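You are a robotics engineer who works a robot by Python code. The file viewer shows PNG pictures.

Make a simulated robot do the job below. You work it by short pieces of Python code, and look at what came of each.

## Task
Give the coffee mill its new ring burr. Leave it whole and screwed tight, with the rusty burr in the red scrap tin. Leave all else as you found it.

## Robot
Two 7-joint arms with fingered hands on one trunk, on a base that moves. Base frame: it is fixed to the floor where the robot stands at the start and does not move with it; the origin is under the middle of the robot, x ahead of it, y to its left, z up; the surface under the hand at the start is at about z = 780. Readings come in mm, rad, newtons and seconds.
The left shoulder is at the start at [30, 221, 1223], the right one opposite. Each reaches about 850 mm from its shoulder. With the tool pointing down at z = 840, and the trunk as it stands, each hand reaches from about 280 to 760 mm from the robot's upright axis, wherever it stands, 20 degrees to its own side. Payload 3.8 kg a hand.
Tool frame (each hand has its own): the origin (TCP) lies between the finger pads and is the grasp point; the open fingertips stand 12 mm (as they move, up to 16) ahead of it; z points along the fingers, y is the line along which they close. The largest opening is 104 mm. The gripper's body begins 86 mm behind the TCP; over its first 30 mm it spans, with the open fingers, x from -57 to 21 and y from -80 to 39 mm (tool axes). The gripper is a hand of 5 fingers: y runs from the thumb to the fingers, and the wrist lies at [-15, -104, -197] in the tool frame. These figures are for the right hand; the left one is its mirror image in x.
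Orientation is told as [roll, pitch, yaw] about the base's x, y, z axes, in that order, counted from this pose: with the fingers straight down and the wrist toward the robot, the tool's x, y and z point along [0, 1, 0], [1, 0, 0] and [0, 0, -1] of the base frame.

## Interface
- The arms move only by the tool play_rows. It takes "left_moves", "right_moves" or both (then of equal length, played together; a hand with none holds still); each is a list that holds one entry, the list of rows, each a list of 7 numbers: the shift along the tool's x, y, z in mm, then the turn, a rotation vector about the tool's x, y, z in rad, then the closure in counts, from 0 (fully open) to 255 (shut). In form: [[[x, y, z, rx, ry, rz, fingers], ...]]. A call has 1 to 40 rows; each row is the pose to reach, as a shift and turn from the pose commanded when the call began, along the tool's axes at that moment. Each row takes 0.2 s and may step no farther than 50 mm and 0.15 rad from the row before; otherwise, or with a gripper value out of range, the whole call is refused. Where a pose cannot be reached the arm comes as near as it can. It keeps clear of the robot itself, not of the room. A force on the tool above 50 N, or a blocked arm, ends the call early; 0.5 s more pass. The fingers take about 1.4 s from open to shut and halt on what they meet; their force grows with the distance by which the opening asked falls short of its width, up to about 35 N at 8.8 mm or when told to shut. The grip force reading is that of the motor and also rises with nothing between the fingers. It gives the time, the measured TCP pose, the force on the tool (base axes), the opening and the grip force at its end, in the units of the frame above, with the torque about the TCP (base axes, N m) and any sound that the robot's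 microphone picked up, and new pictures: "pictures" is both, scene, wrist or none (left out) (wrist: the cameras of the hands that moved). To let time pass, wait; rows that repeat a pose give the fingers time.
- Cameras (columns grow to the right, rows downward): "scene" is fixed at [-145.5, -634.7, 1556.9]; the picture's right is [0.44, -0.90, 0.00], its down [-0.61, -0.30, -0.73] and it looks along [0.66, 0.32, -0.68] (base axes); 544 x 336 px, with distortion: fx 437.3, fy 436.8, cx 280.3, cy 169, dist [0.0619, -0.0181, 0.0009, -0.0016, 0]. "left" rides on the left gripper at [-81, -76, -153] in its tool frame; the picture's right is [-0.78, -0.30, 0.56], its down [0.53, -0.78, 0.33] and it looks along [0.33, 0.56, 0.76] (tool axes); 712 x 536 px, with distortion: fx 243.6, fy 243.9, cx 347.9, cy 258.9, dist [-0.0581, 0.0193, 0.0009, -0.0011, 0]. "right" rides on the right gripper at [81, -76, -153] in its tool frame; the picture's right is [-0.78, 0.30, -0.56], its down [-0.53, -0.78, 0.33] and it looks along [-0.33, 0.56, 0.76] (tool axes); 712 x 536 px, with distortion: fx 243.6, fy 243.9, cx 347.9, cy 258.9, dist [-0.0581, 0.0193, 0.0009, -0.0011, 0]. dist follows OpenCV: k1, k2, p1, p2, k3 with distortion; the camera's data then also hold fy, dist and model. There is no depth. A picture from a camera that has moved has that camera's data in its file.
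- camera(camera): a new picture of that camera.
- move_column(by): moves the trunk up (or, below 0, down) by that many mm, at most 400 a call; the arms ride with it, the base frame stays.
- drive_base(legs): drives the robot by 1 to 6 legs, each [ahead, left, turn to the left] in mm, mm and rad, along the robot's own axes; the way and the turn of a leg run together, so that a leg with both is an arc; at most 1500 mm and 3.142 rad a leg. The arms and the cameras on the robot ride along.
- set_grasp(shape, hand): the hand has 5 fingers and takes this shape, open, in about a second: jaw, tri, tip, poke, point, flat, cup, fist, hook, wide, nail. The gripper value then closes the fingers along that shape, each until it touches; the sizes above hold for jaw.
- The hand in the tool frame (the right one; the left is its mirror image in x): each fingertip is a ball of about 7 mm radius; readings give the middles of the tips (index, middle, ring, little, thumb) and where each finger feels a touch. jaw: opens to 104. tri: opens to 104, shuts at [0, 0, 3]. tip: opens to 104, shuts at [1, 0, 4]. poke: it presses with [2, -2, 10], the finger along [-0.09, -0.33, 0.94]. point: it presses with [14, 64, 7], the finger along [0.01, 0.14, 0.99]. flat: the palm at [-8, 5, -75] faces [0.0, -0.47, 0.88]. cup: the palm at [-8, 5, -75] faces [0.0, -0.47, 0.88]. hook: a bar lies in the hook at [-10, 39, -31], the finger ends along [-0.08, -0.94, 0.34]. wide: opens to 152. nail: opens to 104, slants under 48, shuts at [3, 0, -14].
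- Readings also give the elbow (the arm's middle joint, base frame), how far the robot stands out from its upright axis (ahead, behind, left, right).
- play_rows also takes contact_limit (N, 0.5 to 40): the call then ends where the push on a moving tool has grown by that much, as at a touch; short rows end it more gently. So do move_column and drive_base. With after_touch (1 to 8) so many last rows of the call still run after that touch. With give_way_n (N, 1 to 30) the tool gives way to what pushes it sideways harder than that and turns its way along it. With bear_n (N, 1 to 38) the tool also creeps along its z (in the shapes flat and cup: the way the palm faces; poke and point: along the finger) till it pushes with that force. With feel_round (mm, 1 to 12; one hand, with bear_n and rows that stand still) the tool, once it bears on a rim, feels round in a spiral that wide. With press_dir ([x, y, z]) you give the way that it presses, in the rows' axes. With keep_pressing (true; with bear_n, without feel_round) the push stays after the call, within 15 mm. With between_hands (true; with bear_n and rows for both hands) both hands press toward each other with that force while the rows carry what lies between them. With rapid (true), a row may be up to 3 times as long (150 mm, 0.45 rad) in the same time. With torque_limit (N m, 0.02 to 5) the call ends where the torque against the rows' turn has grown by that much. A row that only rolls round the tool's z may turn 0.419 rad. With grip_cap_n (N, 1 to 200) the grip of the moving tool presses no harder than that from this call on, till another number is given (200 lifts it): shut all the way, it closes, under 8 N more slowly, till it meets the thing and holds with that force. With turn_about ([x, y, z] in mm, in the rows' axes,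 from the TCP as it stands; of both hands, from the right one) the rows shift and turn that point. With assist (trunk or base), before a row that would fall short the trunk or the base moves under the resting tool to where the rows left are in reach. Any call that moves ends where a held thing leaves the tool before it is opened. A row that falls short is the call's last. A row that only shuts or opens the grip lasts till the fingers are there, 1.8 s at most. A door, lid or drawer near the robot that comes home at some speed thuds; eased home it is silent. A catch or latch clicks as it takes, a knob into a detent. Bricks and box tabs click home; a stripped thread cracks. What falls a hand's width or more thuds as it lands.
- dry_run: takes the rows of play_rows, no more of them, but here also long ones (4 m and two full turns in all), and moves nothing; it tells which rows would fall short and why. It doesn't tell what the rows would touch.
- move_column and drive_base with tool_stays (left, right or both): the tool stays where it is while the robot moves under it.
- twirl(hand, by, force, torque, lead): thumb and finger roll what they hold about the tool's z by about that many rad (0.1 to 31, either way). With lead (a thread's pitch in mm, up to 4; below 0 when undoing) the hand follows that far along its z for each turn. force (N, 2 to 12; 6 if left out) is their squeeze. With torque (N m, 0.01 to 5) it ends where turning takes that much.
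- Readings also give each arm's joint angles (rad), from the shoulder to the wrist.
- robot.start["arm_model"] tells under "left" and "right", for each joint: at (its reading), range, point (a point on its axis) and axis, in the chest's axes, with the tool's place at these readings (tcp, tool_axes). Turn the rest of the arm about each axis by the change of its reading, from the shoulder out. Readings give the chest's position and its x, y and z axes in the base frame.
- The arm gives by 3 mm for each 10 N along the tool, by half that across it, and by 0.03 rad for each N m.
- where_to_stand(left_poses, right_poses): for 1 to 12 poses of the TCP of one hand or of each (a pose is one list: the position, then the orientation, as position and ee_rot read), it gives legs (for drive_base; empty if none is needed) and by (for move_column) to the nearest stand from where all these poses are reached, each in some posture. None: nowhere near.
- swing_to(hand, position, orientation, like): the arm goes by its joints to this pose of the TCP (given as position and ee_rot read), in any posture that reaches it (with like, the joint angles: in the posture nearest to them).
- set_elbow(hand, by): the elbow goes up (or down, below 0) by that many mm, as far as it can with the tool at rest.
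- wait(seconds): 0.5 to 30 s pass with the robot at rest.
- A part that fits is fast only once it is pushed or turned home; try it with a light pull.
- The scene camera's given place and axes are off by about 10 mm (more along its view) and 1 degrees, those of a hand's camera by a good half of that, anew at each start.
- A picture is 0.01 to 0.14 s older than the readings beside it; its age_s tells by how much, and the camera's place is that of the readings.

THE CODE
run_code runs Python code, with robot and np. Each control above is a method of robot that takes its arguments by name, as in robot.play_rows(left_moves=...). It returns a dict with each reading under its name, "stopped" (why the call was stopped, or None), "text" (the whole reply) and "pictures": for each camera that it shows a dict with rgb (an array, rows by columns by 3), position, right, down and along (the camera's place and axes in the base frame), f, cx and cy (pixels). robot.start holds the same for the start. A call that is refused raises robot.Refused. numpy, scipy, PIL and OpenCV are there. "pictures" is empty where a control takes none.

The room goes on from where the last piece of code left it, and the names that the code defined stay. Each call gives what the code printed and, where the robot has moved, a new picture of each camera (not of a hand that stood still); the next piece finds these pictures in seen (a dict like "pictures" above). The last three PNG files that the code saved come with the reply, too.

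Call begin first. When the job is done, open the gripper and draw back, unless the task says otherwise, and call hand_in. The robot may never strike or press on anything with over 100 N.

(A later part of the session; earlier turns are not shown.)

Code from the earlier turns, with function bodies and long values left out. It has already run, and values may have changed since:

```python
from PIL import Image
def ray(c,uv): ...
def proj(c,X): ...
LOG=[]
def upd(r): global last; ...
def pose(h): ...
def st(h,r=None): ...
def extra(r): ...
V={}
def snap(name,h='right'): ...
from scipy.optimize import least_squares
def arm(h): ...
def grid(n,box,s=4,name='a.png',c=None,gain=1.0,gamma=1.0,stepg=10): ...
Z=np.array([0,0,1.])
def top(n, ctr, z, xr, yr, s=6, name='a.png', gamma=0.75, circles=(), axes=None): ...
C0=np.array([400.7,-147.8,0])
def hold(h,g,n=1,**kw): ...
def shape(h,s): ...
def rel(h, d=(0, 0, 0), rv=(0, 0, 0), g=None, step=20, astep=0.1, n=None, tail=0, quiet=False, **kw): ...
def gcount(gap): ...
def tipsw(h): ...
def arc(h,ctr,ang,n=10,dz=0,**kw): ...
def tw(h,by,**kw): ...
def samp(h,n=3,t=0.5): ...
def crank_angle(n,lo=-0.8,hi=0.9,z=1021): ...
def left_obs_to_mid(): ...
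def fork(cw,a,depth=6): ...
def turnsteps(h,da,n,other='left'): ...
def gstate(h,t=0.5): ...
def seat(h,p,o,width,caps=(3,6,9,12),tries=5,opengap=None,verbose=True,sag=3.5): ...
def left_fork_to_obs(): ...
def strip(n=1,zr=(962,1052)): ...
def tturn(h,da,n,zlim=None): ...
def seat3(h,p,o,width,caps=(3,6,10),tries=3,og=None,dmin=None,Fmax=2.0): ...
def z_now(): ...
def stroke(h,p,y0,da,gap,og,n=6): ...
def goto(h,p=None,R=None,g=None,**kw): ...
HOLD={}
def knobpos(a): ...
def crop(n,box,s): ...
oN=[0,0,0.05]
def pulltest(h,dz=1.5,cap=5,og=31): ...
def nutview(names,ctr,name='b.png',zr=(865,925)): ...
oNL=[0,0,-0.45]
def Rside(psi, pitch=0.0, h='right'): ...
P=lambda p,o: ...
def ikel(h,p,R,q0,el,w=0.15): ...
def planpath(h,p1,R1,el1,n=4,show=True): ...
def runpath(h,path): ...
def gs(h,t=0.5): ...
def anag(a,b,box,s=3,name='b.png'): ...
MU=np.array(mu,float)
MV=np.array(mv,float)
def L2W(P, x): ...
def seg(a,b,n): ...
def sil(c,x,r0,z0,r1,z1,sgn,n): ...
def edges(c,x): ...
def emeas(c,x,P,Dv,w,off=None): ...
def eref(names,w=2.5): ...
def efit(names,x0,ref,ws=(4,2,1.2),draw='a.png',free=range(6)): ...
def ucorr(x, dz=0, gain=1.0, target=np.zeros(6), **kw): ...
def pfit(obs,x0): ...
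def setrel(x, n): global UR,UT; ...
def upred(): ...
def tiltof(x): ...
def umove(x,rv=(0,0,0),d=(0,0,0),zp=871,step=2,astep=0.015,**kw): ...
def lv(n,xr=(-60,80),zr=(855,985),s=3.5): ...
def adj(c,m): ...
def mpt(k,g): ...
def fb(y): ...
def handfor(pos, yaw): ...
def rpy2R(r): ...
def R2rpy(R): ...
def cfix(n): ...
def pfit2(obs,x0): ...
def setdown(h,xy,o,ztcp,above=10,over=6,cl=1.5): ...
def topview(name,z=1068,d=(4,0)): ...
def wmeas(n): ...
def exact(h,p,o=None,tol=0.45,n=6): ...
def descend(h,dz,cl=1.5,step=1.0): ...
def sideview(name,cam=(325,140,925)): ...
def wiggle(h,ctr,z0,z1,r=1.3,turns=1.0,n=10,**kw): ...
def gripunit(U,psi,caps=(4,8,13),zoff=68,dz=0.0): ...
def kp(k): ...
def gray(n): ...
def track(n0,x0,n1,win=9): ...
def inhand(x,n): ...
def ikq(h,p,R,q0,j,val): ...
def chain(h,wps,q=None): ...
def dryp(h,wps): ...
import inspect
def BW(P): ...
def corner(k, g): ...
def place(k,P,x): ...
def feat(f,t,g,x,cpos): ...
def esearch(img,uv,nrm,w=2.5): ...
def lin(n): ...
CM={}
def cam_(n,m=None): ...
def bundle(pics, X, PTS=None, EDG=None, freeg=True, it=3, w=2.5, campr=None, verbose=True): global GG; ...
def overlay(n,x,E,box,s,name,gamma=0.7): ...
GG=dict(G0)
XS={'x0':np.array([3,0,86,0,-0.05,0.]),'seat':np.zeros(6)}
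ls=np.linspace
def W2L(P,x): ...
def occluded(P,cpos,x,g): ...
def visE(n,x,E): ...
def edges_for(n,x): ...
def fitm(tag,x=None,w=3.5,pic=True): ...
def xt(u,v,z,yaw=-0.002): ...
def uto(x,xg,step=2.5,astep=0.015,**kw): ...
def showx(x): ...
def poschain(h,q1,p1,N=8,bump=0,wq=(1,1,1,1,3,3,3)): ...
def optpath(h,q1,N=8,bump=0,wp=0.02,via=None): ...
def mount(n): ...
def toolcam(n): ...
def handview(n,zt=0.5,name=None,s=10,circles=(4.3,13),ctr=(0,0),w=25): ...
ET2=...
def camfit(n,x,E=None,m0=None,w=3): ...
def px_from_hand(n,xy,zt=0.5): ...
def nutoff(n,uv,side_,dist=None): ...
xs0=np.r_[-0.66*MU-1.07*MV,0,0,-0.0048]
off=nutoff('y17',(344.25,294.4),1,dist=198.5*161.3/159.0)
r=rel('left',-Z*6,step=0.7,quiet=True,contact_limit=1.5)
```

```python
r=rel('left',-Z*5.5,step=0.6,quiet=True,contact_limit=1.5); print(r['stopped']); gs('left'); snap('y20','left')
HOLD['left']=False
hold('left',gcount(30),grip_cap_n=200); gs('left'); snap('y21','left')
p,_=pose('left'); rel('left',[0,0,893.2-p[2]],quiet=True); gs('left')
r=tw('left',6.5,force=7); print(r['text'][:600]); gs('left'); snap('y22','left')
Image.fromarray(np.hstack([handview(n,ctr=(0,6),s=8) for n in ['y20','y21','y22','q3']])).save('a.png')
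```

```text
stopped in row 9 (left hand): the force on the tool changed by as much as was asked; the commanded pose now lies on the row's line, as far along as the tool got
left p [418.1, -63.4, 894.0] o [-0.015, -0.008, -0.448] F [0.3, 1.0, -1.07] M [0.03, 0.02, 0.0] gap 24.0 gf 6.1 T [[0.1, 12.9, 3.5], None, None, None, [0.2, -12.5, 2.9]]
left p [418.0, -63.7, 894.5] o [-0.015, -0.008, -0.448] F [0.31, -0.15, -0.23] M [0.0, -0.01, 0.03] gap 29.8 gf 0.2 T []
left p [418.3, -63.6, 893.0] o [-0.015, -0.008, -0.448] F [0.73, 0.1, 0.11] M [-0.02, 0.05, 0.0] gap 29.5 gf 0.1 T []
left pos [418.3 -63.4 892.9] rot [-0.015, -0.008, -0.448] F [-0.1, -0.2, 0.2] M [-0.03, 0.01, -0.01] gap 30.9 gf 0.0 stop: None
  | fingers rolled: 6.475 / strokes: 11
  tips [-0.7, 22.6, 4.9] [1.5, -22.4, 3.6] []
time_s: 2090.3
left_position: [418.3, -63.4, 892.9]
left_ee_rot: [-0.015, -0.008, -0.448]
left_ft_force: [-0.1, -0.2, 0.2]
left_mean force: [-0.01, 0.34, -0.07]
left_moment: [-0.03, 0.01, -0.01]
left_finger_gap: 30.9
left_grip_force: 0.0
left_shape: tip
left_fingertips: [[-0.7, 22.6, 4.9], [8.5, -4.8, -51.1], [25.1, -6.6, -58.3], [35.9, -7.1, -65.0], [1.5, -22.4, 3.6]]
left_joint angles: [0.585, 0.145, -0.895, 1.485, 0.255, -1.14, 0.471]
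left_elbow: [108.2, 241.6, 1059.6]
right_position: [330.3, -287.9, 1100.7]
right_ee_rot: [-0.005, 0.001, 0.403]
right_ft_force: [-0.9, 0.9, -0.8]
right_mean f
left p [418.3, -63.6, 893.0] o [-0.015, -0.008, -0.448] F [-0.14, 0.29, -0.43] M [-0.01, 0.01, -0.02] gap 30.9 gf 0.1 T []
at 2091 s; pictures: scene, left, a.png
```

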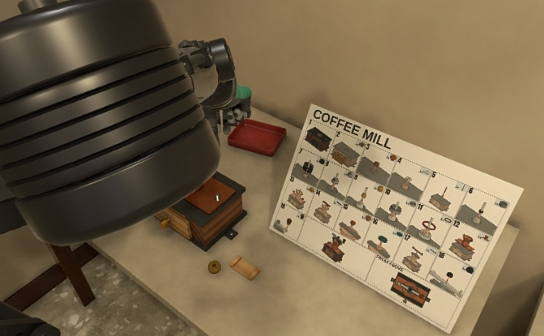

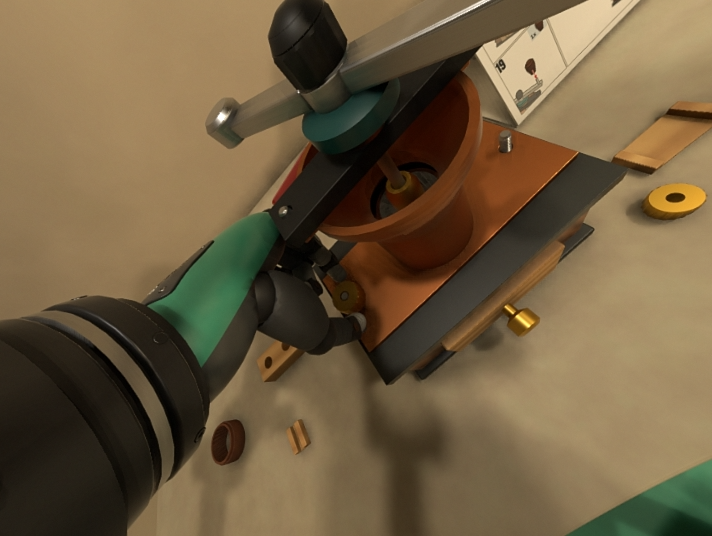

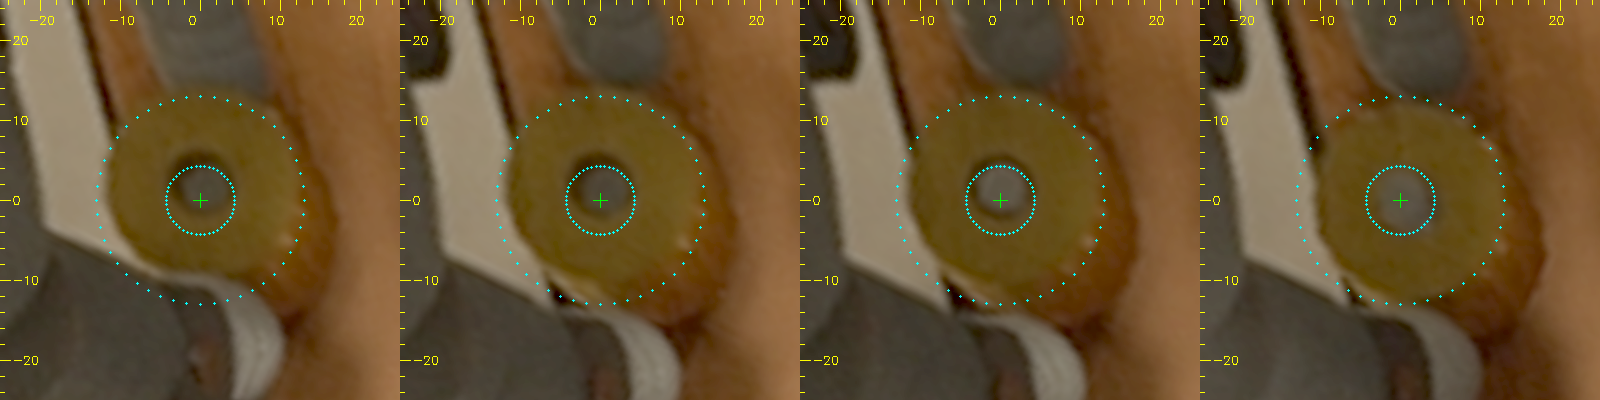

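```python
r=tw('left',6.0,force=7); gs('left'); snap('y23','left')
r=tw('left',3.0,force=7); gs('left'); snap('y24','left')
Image.fromarray(np.hstack([handview(n,ctr=(0,6),s=8) for n in ['y22','y23','y24','q3']])).save('a.png')
```

```text
left pos [418.4 -63.5 893. ] rot [-0.015, -0.01, -0.448] F [0.4, -0.5, -0.5] M [0.0, 0.0, -0.01] gap 29.7 gf 0.0 stop: None
  | fingers rolled: 5.969 / strokes: 10
  tips [-0.2, 21.6, 4.4] [-0.2, -23.7, 2.7] []
left p [418.3, -63.6, 893.0] o [-0.015, -0.008, -0.448] F [-0.21, 0.2, 0.04] M [0.01, -0.02, 0.01] gap 30.1 gf 0.2 T []
left pos [418.4 -63.5 893.1] rot [-0.015, -0.01, -0.448] F [0.0, -0.1, -0.6] M [0.0, 0.02, 0.0] gap 28.7 gf 0.1 stop: it turns too hard, or the strokes slip, at about 0.16 N m
  | fingers rolled: 2.426 / strokes: 4 / stopped: it turns too hard, or the strokes slip, at about 0.16 N m
  tips [-7.2, 21.1, 4.2] [8.1, -20.8, 2.5] []
left p [418.3, -63.5, 893.0] o [-0.015, -0.01, -0.448] F [-0.47, -0.05, -0.04] M [0.0, 0.0, 0.03] gap 32.9 gf 0.0 T []
at 2126 s; pictures: scene, a.png
```

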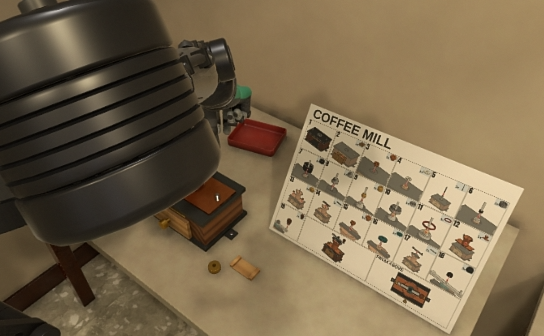

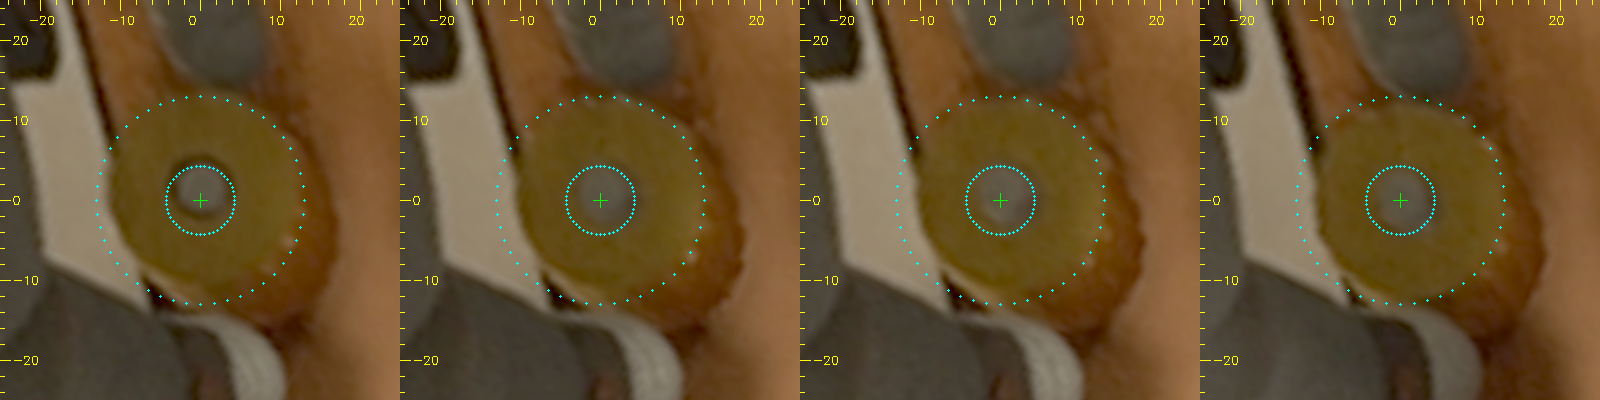

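```python
print(type(LOG),len(LOG), type(LOG[0]))
for i,e in enumerate(LOG):
    t=e['text'] if isinstance(e,dict) else str(e)
    if 'rolled' in t or 'sound' in t.lower() or 'crack' in t or 'click' in t or 'thud' in t:
        print(i,[l for l in t.split('\n') if l.startswith('time_s') or 'rolled' in l or 'stopped' in l or 'sound' in l.lower() or 'strokes' in l or 'torque' in l])
```

```text
<class 'list'> 1026 <class 'str'>
at 2126 s; pictures: none, as the robot has not moved
```

```python
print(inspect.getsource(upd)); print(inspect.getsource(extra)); print(LOG[-8:]); print(set(type(e) for e in LOG))
print([ (i,e) for i,e in enumerate(LOG) if 'N m' in str(e)][:40])
```

```text
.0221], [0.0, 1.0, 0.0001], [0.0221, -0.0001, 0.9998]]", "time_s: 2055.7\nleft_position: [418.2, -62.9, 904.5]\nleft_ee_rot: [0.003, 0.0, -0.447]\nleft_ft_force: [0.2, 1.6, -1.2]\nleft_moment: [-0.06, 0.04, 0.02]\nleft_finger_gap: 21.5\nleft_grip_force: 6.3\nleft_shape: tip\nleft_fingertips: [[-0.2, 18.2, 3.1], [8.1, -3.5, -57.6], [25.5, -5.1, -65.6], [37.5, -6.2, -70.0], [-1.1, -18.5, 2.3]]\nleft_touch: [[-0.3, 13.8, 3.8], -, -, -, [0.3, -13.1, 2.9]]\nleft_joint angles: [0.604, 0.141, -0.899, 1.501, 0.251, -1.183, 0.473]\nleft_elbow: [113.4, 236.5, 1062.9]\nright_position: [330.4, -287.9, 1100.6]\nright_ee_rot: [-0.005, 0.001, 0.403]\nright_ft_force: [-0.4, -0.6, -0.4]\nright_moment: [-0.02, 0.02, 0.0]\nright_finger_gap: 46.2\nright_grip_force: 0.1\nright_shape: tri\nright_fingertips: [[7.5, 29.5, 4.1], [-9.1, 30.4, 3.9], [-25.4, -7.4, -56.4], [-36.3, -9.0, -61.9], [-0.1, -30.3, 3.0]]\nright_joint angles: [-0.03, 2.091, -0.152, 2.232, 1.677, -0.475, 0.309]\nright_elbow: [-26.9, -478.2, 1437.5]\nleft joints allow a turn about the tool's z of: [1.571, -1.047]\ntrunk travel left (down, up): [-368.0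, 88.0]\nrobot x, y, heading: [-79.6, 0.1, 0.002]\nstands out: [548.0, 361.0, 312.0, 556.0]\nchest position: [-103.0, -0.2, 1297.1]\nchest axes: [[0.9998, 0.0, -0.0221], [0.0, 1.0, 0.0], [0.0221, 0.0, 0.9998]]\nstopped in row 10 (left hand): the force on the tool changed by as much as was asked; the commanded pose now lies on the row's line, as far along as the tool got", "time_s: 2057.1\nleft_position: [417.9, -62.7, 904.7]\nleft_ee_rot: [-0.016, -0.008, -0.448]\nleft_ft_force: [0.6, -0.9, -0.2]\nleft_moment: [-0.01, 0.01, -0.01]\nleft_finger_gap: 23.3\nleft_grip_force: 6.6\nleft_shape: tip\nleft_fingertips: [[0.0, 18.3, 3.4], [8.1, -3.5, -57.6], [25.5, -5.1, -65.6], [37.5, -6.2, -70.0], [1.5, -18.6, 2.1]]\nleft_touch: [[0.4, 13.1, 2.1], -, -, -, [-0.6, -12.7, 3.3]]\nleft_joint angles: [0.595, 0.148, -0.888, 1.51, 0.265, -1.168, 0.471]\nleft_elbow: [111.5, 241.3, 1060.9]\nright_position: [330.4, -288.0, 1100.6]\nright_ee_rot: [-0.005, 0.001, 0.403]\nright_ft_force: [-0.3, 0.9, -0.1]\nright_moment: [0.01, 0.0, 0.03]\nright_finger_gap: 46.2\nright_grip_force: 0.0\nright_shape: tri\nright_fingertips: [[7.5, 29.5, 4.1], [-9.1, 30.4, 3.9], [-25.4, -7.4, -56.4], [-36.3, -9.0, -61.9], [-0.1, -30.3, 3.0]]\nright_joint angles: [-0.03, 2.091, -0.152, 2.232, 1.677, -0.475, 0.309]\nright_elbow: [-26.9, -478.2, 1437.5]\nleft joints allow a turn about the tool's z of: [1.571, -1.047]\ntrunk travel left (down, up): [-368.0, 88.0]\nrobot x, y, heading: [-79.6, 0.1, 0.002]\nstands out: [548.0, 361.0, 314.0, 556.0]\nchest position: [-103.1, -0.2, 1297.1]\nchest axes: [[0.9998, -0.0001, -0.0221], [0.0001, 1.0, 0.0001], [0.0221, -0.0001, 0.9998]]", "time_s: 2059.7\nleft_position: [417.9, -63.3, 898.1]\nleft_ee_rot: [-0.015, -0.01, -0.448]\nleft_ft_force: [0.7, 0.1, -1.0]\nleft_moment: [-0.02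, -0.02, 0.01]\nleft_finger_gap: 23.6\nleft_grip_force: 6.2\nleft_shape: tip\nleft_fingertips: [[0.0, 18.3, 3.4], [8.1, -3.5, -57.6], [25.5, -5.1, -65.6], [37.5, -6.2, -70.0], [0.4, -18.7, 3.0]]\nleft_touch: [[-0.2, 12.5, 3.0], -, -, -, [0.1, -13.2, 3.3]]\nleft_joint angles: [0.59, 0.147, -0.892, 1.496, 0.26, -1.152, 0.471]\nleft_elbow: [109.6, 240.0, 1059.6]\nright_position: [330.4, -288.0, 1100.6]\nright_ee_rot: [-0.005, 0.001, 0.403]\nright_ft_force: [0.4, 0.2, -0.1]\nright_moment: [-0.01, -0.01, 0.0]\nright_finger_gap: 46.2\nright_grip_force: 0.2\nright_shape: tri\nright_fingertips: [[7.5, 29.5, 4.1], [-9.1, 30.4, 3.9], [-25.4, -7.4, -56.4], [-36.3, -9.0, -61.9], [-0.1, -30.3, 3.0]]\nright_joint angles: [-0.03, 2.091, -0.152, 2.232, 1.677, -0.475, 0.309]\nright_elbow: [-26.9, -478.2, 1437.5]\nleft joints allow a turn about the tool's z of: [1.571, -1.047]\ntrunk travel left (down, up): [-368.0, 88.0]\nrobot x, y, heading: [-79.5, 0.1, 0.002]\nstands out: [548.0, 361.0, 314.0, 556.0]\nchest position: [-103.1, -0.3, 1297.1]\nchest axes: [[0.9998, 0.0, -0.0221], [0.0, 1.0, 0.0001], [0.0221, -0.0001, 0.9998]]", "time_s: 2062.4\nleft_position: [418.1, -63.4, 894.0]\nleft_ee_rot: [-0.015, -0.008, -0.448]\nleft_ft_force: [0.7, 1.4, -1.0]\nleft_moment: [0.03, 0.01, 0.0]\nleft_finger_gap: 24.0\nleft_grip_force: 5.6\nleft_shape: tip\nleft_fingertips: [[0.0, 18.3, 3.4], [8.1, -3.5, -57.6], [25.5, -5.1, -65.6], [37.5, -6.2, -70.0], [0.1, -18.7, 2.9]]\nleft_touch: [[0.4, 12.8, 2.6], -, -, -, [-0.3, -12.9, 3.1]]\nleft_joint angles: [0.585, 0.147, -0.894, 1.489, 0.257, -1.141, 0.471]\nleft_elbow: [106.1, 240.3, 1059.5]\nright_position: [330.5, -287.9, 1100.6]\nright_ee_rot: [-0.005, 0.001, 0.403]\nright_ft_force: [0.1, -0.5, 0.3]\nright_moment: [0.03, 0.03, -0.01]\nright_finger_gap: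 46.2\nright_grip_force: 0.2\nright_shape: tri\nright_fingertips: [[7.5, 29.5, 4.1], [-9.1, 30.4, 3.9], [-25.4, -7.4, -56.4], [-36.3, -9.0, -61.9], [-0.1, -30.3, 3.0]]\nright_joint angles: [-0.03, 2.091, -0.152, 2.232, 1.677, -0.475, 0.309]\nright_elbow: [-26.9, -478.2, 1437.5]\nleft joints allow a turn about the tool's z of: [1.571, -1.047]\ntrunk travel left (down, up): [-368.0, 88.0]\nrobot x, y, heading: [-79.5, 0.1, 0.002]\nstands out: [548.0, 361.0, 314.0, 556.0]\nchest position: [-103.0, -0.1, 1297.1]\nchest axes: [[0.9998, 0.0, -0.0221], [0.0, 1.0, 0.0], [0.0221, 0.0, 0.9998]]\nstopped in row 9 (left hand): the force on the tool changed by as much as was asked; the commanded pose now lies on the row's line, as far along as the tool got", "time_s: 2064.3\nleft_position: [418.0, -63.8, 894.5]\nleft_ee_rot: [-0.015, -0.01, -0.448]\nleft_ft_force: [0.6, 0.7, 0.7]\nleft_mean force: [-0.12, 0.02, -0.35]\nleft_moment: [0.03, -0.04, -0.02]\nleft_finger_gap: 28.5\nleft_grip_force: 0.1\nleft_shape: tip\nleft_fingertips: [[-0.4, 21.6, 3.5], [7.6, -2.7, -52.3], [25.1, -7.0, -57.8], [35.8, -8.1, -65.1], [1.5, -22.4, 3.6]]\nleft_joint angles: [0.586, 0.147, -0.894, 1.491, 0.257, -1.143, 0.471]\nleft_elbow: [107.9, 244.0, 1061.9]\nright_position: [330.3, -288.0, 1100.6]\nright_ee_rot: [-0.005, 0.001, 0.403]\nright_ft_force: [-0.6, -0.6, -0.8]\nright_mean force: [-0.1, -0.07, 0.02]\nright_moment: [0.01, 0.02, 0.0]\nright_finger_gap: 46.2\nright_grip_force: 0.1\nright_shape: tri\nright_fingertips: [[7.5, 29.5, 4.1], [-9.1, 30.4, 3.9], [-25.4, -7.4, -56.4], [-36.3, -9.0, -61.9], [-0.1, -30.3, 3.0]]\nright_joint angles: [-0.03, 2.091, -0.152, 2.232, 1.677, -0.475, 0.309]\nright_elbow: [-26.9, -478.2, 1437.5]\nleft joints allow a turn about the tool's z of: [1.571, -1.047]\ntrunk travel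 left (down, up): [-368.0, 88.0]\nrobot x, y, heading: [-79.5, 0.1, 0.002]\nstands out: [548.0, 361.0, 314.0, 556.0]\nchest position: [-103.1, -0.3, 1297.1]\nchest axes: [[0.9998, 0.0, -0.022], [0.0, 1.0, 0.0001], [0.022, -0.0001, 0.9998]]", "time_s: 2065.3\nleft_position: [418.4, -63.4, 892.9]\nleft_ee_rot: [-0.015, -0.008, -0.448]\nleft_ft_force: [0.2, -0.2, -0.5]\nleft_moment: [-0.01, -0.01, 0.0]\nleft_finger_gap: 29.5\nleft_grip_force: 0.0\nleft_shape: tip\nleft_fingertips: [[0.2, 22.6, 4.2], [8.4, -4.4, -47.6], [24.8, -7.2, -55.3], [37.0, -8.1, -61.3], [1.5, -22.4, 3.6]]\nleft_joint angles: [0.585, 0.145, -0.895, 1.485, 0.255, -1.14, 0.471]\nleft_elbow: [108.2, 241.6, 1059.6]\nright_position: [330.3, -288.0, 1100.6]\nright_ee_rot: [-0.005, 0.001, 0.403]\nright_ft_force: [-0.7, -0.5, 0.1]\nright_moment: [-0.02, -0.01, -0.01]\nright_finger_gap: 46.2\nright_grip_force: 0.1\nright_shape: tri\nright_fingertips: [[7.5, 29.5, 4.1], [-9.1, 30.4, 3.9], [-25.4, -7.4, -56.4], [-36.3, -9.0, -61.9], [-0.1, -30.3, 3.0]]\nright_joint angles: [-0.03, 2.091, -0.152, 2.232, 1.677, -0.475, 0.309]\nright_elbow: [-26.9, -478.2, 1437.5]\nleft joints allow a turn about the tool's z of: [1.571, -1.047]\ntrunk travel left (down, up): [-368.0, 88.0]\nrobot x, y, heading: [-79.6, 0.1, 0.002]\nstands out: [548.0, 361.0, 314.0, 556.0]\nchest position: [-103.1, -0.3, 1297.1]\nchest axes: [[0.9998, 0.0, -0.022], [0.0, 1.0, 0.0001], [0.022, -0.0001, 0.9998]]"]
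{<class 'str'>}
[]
at 2126 s; pictures: none, as the robot has not moved
```

```python
r=tw('left',1.2,force=8); gs('left'); snap('y25','left'); print([l for l in r['text'].split('\n') if not l.startswith(('left_','right_','chest','robot','stands','trunk'))])
Image.fromarray(np.hstack([handview(n,ctr=(0,6),s=10) for n in ['y24','y25','q3']])).save('a.png')
camfit('y25',XS['seat']); nutoff('y25',px_from_hand('y25',(1.7,5.6)),1)
```

```text
left pos [418.3 -63.5 893.1] rot [-0.015, -0.01, -0.448] F [0.1, 0.2, -0.4] M [0.02, -0.02, 0.01] gap 34.7 gf 0.0 stop: it turns too hard, or the strokes slip, at about 0.18 N m
  | fingers rolled: 0.803 / strokes: 2 / stopped: it turns too hard, or the strokes slip, at about 0.18 N m
  tips [-5.3, 21.9, 4.1] [3.6, -22.6, 1.8] []
left p [418.3, -63.6, 893.1] o [-0.015, -0.01, -0.448] F [-0.02, -0.31, -0.04] M [-0.01, 0.01, 0.02] gap 34.2 gf 0.1 T []
['time_s: 2133.0', 'fingers rolled: 0.803', 'strokes: 2', 'stopped: it turns too hard, or the strokes slip, at about 0.18 N m']
y25 cam [ 304.9 -100.  1055.1] tcp z 893.1 closest: dist 204.2 z 888.8 miss [-0.24  0.75]
at 2134 s; pictures: scene, a.png
```

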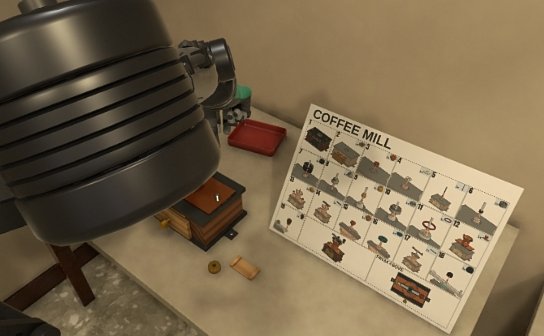

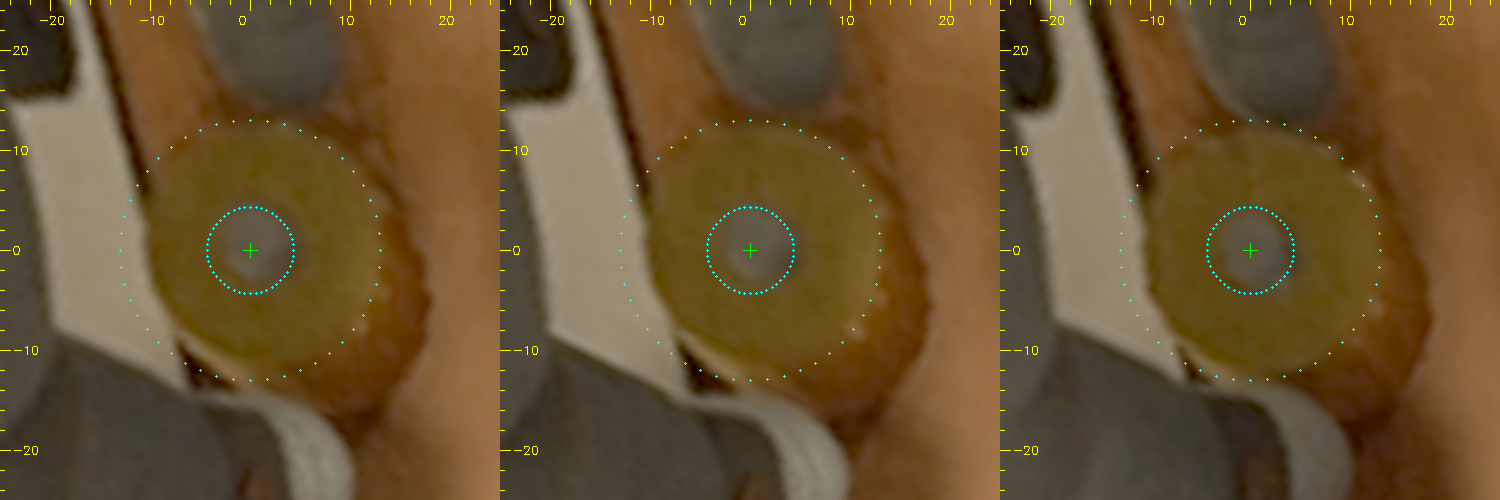

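```python
hold('left',gcount(36)); rel('left',Z*15+MV*2,step=3,quiet=True,contact_limit=3); gs('left')
goto('left',[406,-28,918],oNL,step=6,quiet=True,contact_limit=3)
goto('left',[400,90,940],oNL,step=20,quiet=True); st('left')
arm('right')
kn=knobpos(-1.11); kn[2]=1049.5; print(kn)
for yaw in (-0.6,-0.4,-0.2):
    print(yaw); dryp('right',[(kn+Z*50,rpy2R([0,0,yaw])),(kn,rpy2R([0,0,yaw]))]+[(knobpos(-1.11+a),rpy2R([0,0,yaw+a])) for a in (0.45,0.9,1.35,1.8)])
q=np.array([0.94,0.98,-1.04,2.25,0.62,-1.77,1.5])
for a,yaw in((-1.11,-0.4),(-0.2,0.5),(0.7,1.4)):
    qq,e=ikq('right',knobpos(a),rpy2R([0,0,yaw]),q,1,1.1); print(a,qq.round(2),e)
```

```text
left p [418.2, -59.9, 906.7] o [-0.015, -0.008, -0.448] F [0.32, 0.44, 0.05] M [-0.01, 0.04, 0.01] gap 37.1 gf 0.0 T []
left pos [400.9  89.4 939.2] rot [0.002, -0.005, -0.458] F [-0.2, -0.4, 0.4] M [-0.01, 0.02, 0.04] gap 37.1 gf 0.0 stop: None
right q [-0.03, 2.091, -0.152, 2.232, 1.677, -0.475, 0.309] elbow [-26.9, -478.2, 1437.5]
[ 333.97  -180.927 1049.5  ]
-0.6
every row is in reach
-0.4
every row is in reach
-0.2
every row is in reach
-1.11 [ 1.42  1.04 -1.57  2.31  0.77 -1.59  1.68] 0.3064810993930694
-0.2 [ 0.61  1.1  -0.6   2.05  1.1  -1.15  0.23] 0.0008035059532336717
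0.7 [ 1.49  0.9  -1.57  1.37  2.09 -1.12 -1.09] 0.9644627579995518
at 2140 s; pictures: scene, left
```

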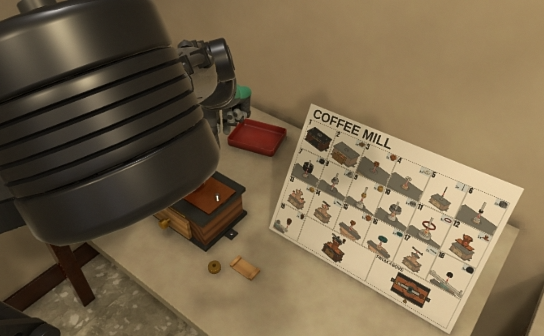

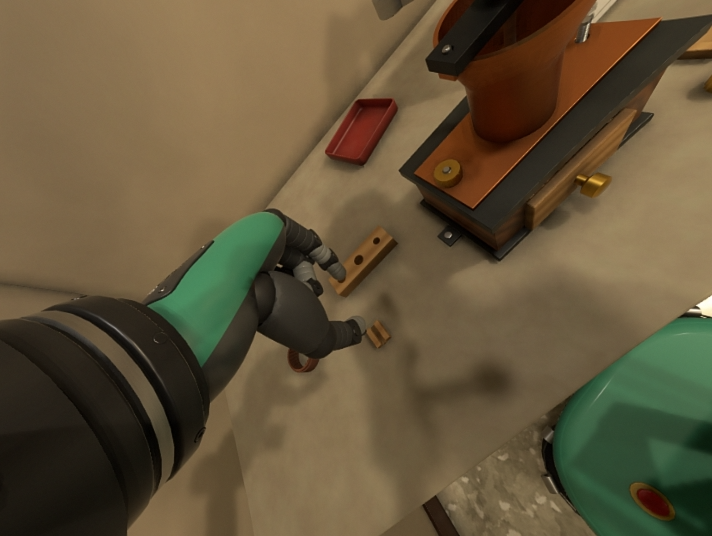

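```python
kn=np.array([331.8,-181.8,1049.5]); yaw=-0.45
goto('right',kn+Z*48,[0,0,yaw],step=20,quiet=True); arm('right')
goto('right',kn+Z*22,[0,0,yaw],step=8,quiet=True)
r=goto('right',kn,[0,0,yaw],step=4,quiet=True,contact_limit=3)
if not r['stopped']:
    ok=seat3('right',kn,[0,0,yaw],32,caps=(3,6),og=44,Fmax=3); print(ok); arm('right')
    if ok and dryp('right',[(knobpos(-1.11+a),rpy2R([0,0,yaw+a])) for a in (0.45,0.9,1.35,1.8)]):
        r=arc('right',C0,0.9,12,contact_limit=8); gs('right'); arm('right')
        if not r['stopped']: arc('right',C0,0.9,12,contact_limit=8); gs('right'); arm('right')
snap('z0','right')
```

```text
right q [-0.672, 2.398, 0.661, 2.323, 1.204, -1.18, 1.97] elbow [101.3, -403.9, 1454.0]
  try 0 cap 3 gap 25.6 gf 3.1 d 41.9 F [ 0.07 -0.03  0.13] nt 3 [ 330.7 -181.1 1049.7] ok
  try 0 cap 6 gap 25.6 gf 5.3 d 41.0 F [-0.14 -0.27 -0.2 ] nt 3 [ 330.8 -181.2 1049.7] ok
True
right q [-0.846, 2.4, 0.674, 2.309, 1.04, -1.196, 2.068] elbow [125.1, -404.6, 1424.6]
every row is in reach
right pos [ 383.8 -224.4 1050.3] rot [0.001, 0.003, 0.452] F [0.9, 0.8, -0.3] M [-0.01, -0.02, -0.03] gap 25.2 gf 5.5 stop: None
  | right joints allow a turn about the tool's z of: [0.0, 0.0]
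right p [383.8, -224.4, 1050.5] o [0.001, 0.001, 0.45] F [0.02, 0.86, 0.21] M [0.0, 0.0, 0.01] gap 25.1 gf 5.8 T [[8.0, 16.3, 4.6], [-6.0, 14.9, 3.4], None, None, [-0.4, -14.9, 3.4]]
right q [-0.644, 2.229, 0.33, 2.07, 1.395, -0.382, 0.67] elbow [76.1, -446.0, 1425.6]
right pos [ 450.7 -207.8 1048.9] rot [0.005, -0.003, 1.353] F [0.2, -0.9, 0.1] M [-0.03, -0.03, 0.03] gap 25.1 gf 6.0 stop: None
  | right joints allow a turn about the tool's z of: [0.698, -0.175]
right p [450.5, -208.1, 1049.0] o [0.005, -0.003, 1.351] F [-0.44, 0.23, 0.17] M [0.0, 0.02, 0.05] gap 25.2 gf 6.3 T [[6.8, 14.3, 3.7], [-5.9, 15.2, 4.1], None, None, [-0.2, -15.2, 2.8]]
right q [-1.171, 2.351, 0.834, 1.379, 2.62, -0.892, -1.29] elbow [150.0, -413.3, 1360.5]
at 2158 s; pictures: scene, right
```

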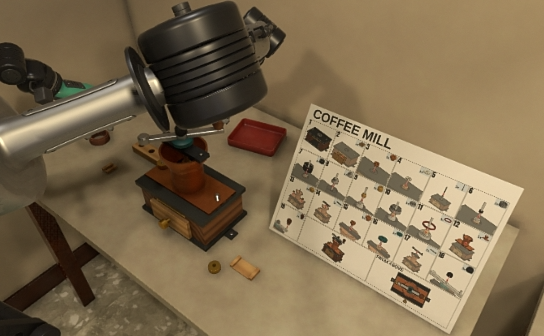

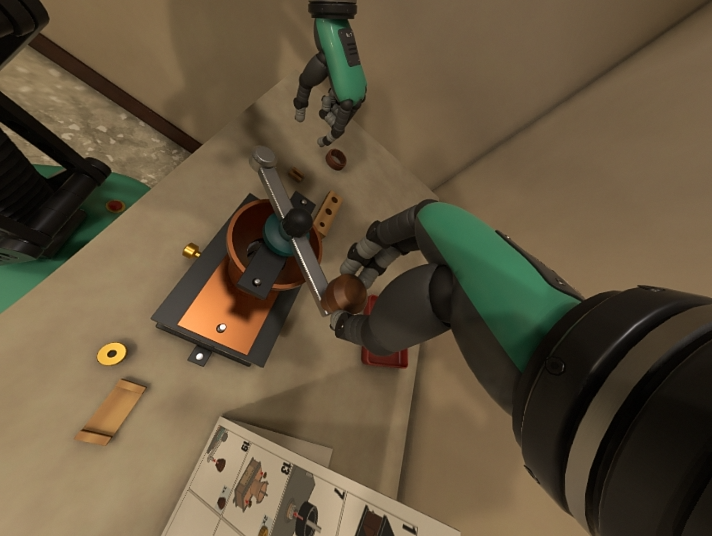

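```python
KN7=pose('right')[0].copy()
hold('right',gcount(46),grip_cap_n=200); rel('right',Z*50,step=12,quiet=True); arm('right')
goto('right',[400,-250,1100],[0,0,0.6],step=20,quiet=True); arm('right')
goto('right',[320,-300,1090],[0,0,0.3],step=20,quiet=True); arm('right')
shape('right','tip'); hold('right',gcount(38))
q1,e=ikq('right',np.array([295,-290,900.]),rpy2R(oN),np.array([-0.41,1.17,0.04,2.27,0.62,-0.98,0.71]),1,0.9); print(q1,e)
path=optpath('right',q1,N=6,bump=10)
```

```text
right q [-1.052, 2.349, 0.81, 1.393, 2.637, -0.963, -1.239] elbow [140.7, -414.5, 1380.5]
right q [-0.476, 2.34, 0.185, 1.953, 2.318, -0.346, -0.279] elbow [61.8, -426.3, 1467.5]
right q [-0.134, 2.519, -0.281, 2.278, 2.049, -0.066, 0.216] elbow [-0.5, -399.9, 1522.9]
[-0.376  0.9   -0.04   2.199  0.467 -0.999  0.545] 5.454322189604287e-05
[ 316. -300. 1064.] [0.01 0.04 0.4 ] q [-0.16  2.28 -0.23  2.24  1.78 -0.24  0.27] wrist [ 234. -353. 1264.] elbow [  -2. -448. 1474.] dev [-1.  1. -0.]
[ 313. -298. 1035.] [0.   0.05 0.45] q [-0.18  2.03 -0.18  2.22  1.52 -0.41  0.32] wrist [ 235. -353. 1237.] elbow [  -9. -486. 1413.] dev [-1.  1. -0.]
[ 310. -295. 1003.] [-0.01  0.05  0.45] q [-0.22  1.77 -0.14  2.21  1.26 -0.58  0.37] wrist [ 231. -347. 1206.] elbow [ -21. -508. 1344.] dev [-1.  1. -1.]
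[ 307. -292.  969.] [-0.03  0.04  0.39] q [-0.27  1.5  -0.1   2.21  1.   -0.73  0.43] wrist [ 221. -338. 1171.] elbow [ -41. -513. 1267.] dev [-0.  1. -1.]
[ 302. -291.  934.] [-0.02  0.01  0.25] q [-0.33  1.21 -0.07  2.21  0.73 -0.88  0.49] wrist [ 207. -326. 1133.] elbow [ -71. -494. 1189.] dev [ 1.  1. -0.]
[ 295. -290.  900.] [ 0.   -0.    0.05] q [-0.38  0.9  -0.04  2.2   0.47 -1.    0.55] wrist [ 191. -310. 1097.] elbow [-106. -449. 1118.] dev [1. 0. 0.]
at 2167 s; pictures: scene, right
```

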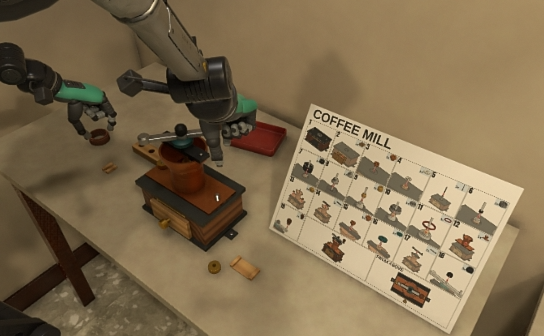

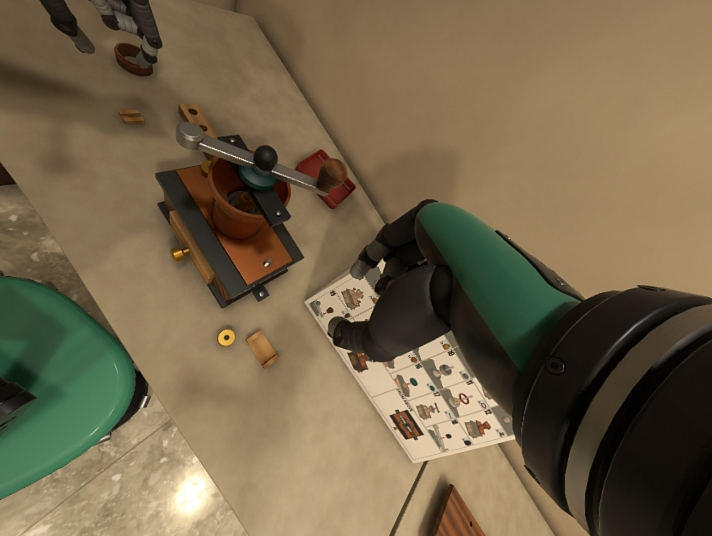

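```python
runpath('right',path)
pn=np.array([284,-274.5,792.5])
goto('right',pn+np.array([0,-6,40]),oN,step=12,quiet=True,contact_limit=3)
goto('right',pn+Z*16,oN,step=5,quiet=True,contact_limit=3); gs('right'); arm('right'); snap('z1','right')
top('z1',pn,792.5,(-30,30),(-30,30),s=10,name='a.png',gamma=0.7,circles=(4.5,13)); print(tipsw('right')[[0,4]])
def handview(n,zt=0.5,name=None,s=10,circles=(4.3,13),ctr=(0,0),w=25):
    return top(toolcam(n),ctr,zt,(-w,w),(-w,w),s=s,name=name,gamma=0.55,circles=circles,axes=(np.array([-1.,0,0]),np.array([0,1.,0])))
ks=['n2','n3','n8','n9','n10','n11']
for k in ks: print(k,V[k]['tp'],V[k]['tips'][0],V[k]['tips'][4])
Image.fromarray(np.vstack([np.hstack([handview(n) for n in r_]) for r_ in (ks[:3],ks[3:])])).save('b.png')
```

```text
right pos [ 296.4 -290.5  899.5] rot [0.001, 0.0, 0.048] F [0.9, -0.3, 0.0] M [-0.02, 0.0, -0.03] gap 38.6 gf 0.1 stop: None
right q [-0.374, 0.902, -0.038, 2.199, 0.471, -1.0, 0.545] elbow [-105.2, -447.4, 1117.7]
right p [284.6, -274.2, 807.2] o [0.001, 0.0, 0.051] F [-0.34, 0.09, -0.13] M [0.0, -0.01, 0.03] gap 38.6 gf 0.1 T []
right q [-0.353, 0.742, -0.204, 1.997, 0.272, -0.826, 0.525] elbow [-118.3, -412.0, 1081.5]
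[[ 310.397 -273.48   803.099]
 [ 258.029 -275.453  804.   ]]
n2 [ 384.  -230.3  892.7] [0.0, 18.3, 4.6] [1.3, -18.3, 3.2]
n3 [ 383.8 -230.4  892.7] [0.6, 21.9, 4.4] [-0.6, -22.0, 3.5]
n8 [ 384.5 -230.4  891.9] [-0.1, 22.4, 4.2] [-0.3, -21.2, 2.5]
n9 [ 384.6 -230.7  892.1] [3.5, 23.7, 4.5] [-2.2, -24.3, 2.5]
n10 [ 384.6 -230.4  895.1] [1.8, 21.5, 4.1] [-1.9, -24.5, 2.4]
n11 [ 384.4 -229.7  896.9] [1.2, 19.1, 3.5] [0.5, -19.1, 2.4]
at 2179 s; pictures: scene, right, a.png, b.png
```

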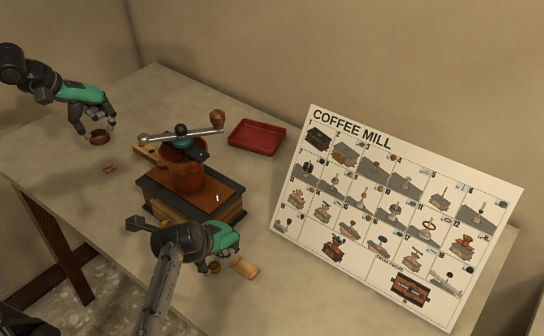

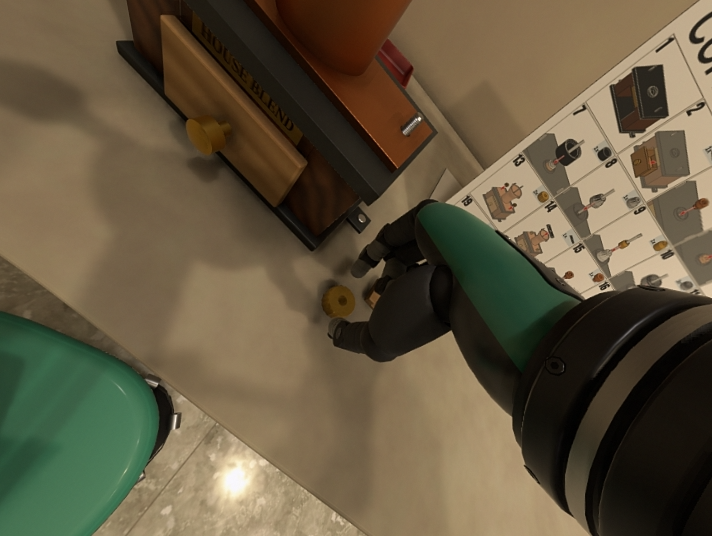

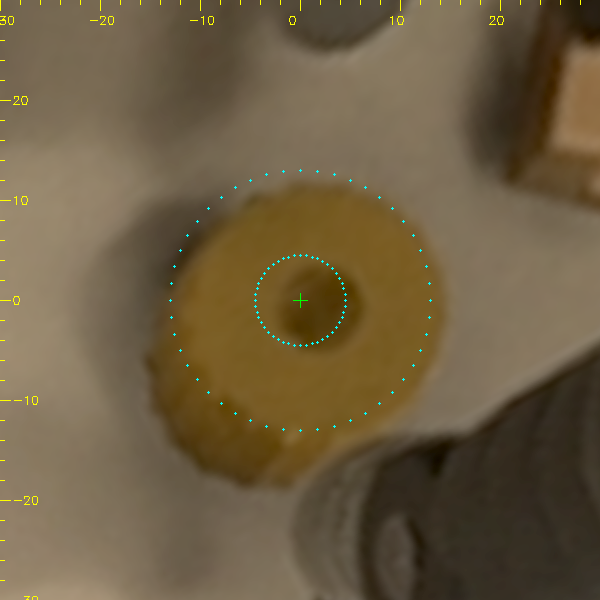

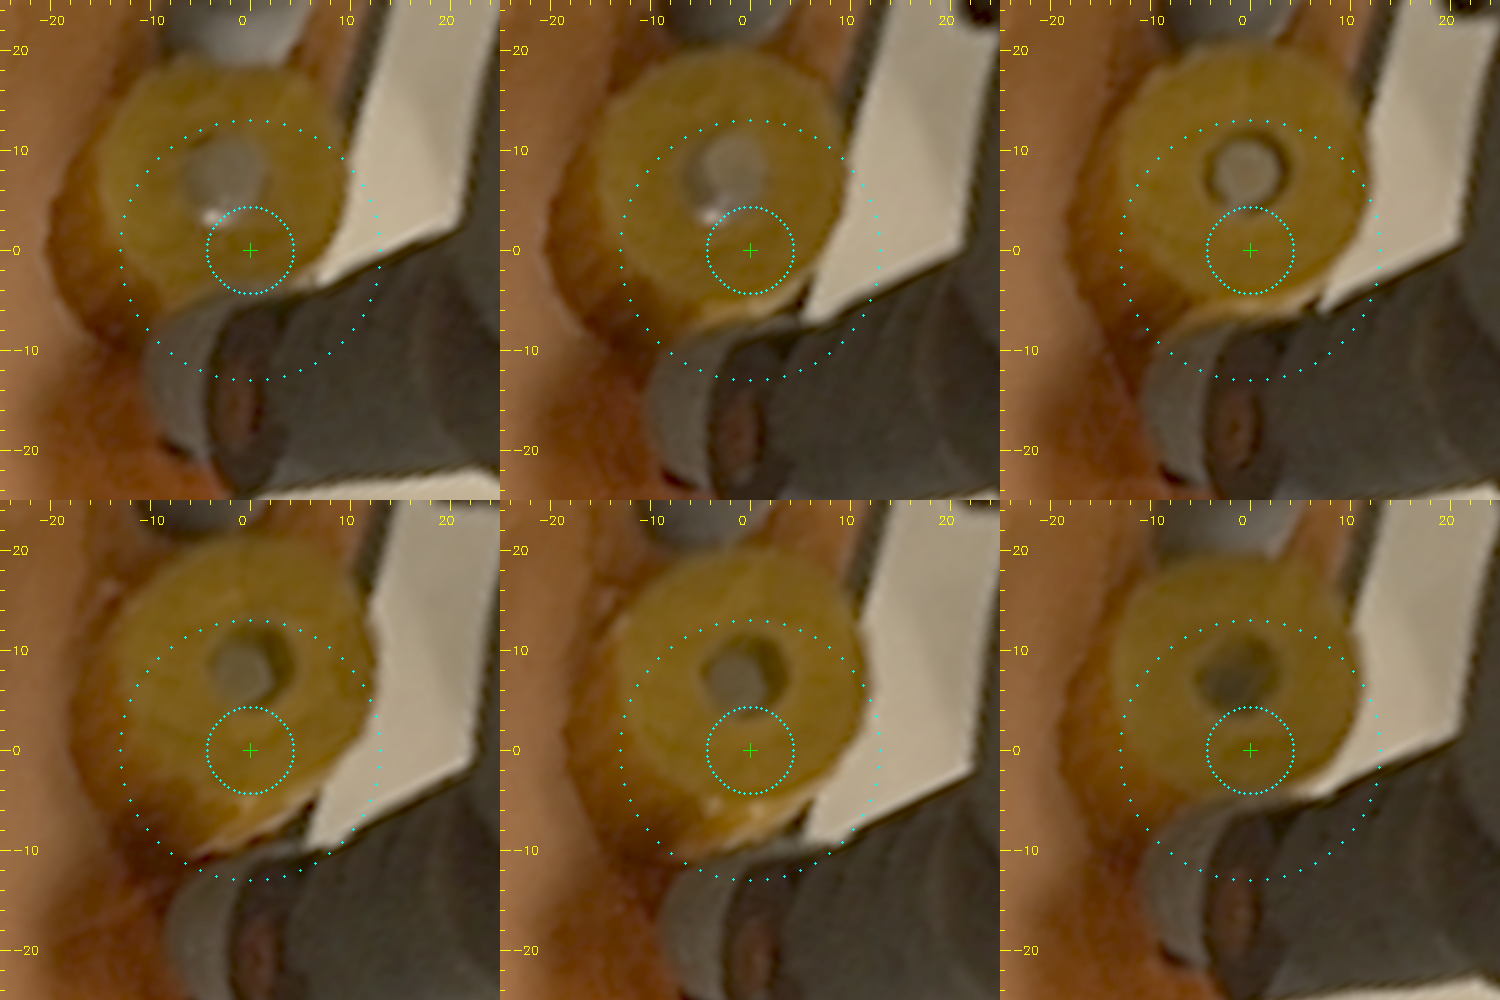

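```python
pn=np.array([283.3,-276.0,793.0])
r=goto('right',pn,oN,step=3,quiet=True,contact_limit=2); hold('right',gcount(31)); gs('right'); snap('z2','right')
Image.fromarray(np.hstack([handview(n,ctr=(0,6)) for n in ['n11','z2']])).save('a.png'); print(V['z2']['tips'])
```

```text
right p [282.2, -276.8, 793.5] o [0.001, 0.0, 0.051] F [-0.03, -0.03, 0.6] M [0.02, 0.0, 0.01] gap 30.3 gf 1.0 T []
[[0.7, 20.1, 3.6], [-9.1, -2.5, -53.5], [-25.0, -5.6, -61.6], [-35.5, -7.4, -67.1], [0.0, -20.0, 1.6]]
at 2182 s; pictures: scene, right, a.png
```

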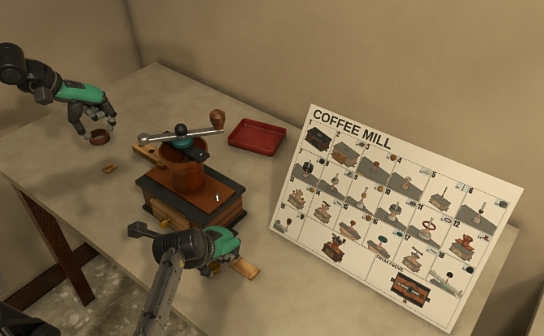

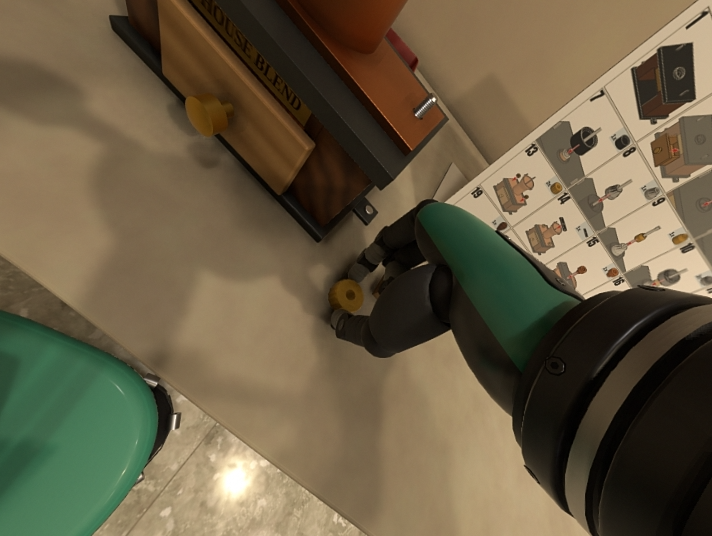

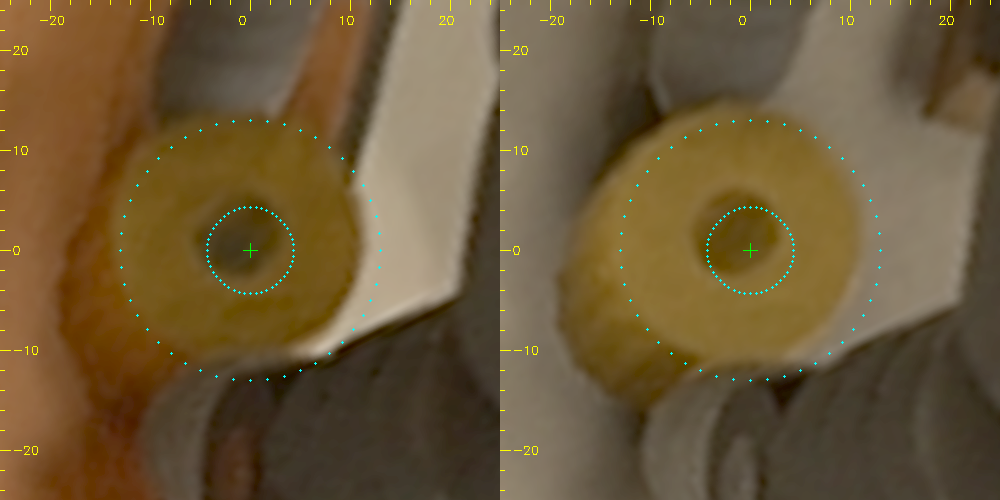

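```python
hold('right',255,grip_cap_n=3); hold('right',255,grip_cap_n=6); gs('right'); HOLD['right']=True; snap('z3','right')
rel('right',Z*20,step=5,quiet=True); gs('right')
goto('right',[290,-282,915],oN,step=15,quiet=True)
goto('right',[360,-255,915],oN,step=12,quiet=True,contact_limit=3); gs('right'); arm('right'); snap('z4','right')
Image.fromarray(np.hstack([handview(n,ctr=(0,6)) for n in ['n11','z3','z4']])).save('a.png')
grid('z4',(100,60,440,360),4,'b.png',gamma=0.6); print(V['z3']['position'],V['z3']['tips'],V['z4']['tips'])
```

```text
right p [282.8, -276.8, 794.4] o [0.001, 0.0, 0.051] F [-0.17, -0.05, 0.28] M [-0.03, -0.02, 0.0] gap 21.0 gf 5.7 T [[0.0, 14.2, 4.1], None, None, None, [-0.2, -11.5, 2.9]]
right p [282.7, -276.1, 813.6] o [-0.001, 0.0, 0.051] F [0.22, 0.07, -0.13] M [-0.04, 0.01, -0.01] gap 21.1 gf 6.2 T [[0.2, 14.2, 4.2], None, None, None, [0.4, -12.1, 3.7]]
right p [358.5, -253.6, 915.6] o [0.001, 0.0, 0.051] F [-0.3, -0.14, -0.81] M [-0.01, 0.04, 0.01] gap 21.5 gf 6.1 T [[-0.1, 13.0, 3.3], None, None, None, [-0.4, -12.8, 3.0]]
right q [0.005, 0.763, -0.258, 2.053, 0.442, -1.159, 0.501] elbow [-40.1, -419.7, 1081.3]
[ 202.7 -198.6  946.3] [[-0.7, 19.3, 4.0], [-7.5, -3.3, -56.8], [-25.1, -5.5, -65.1], [-37.7, -6.2, -69.9], [-0.1, -18.8, 2.8]] [[-0.1, 18.2, 3.4], [-8.4, -2.0, -59.0], [-25.1, -4.1, -65.9], [-37.7, -6.2, -69.9], [-0.1, -18.8, 2.8]]
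at 2191 s; pictures: scene, right, a.png, b.png
```

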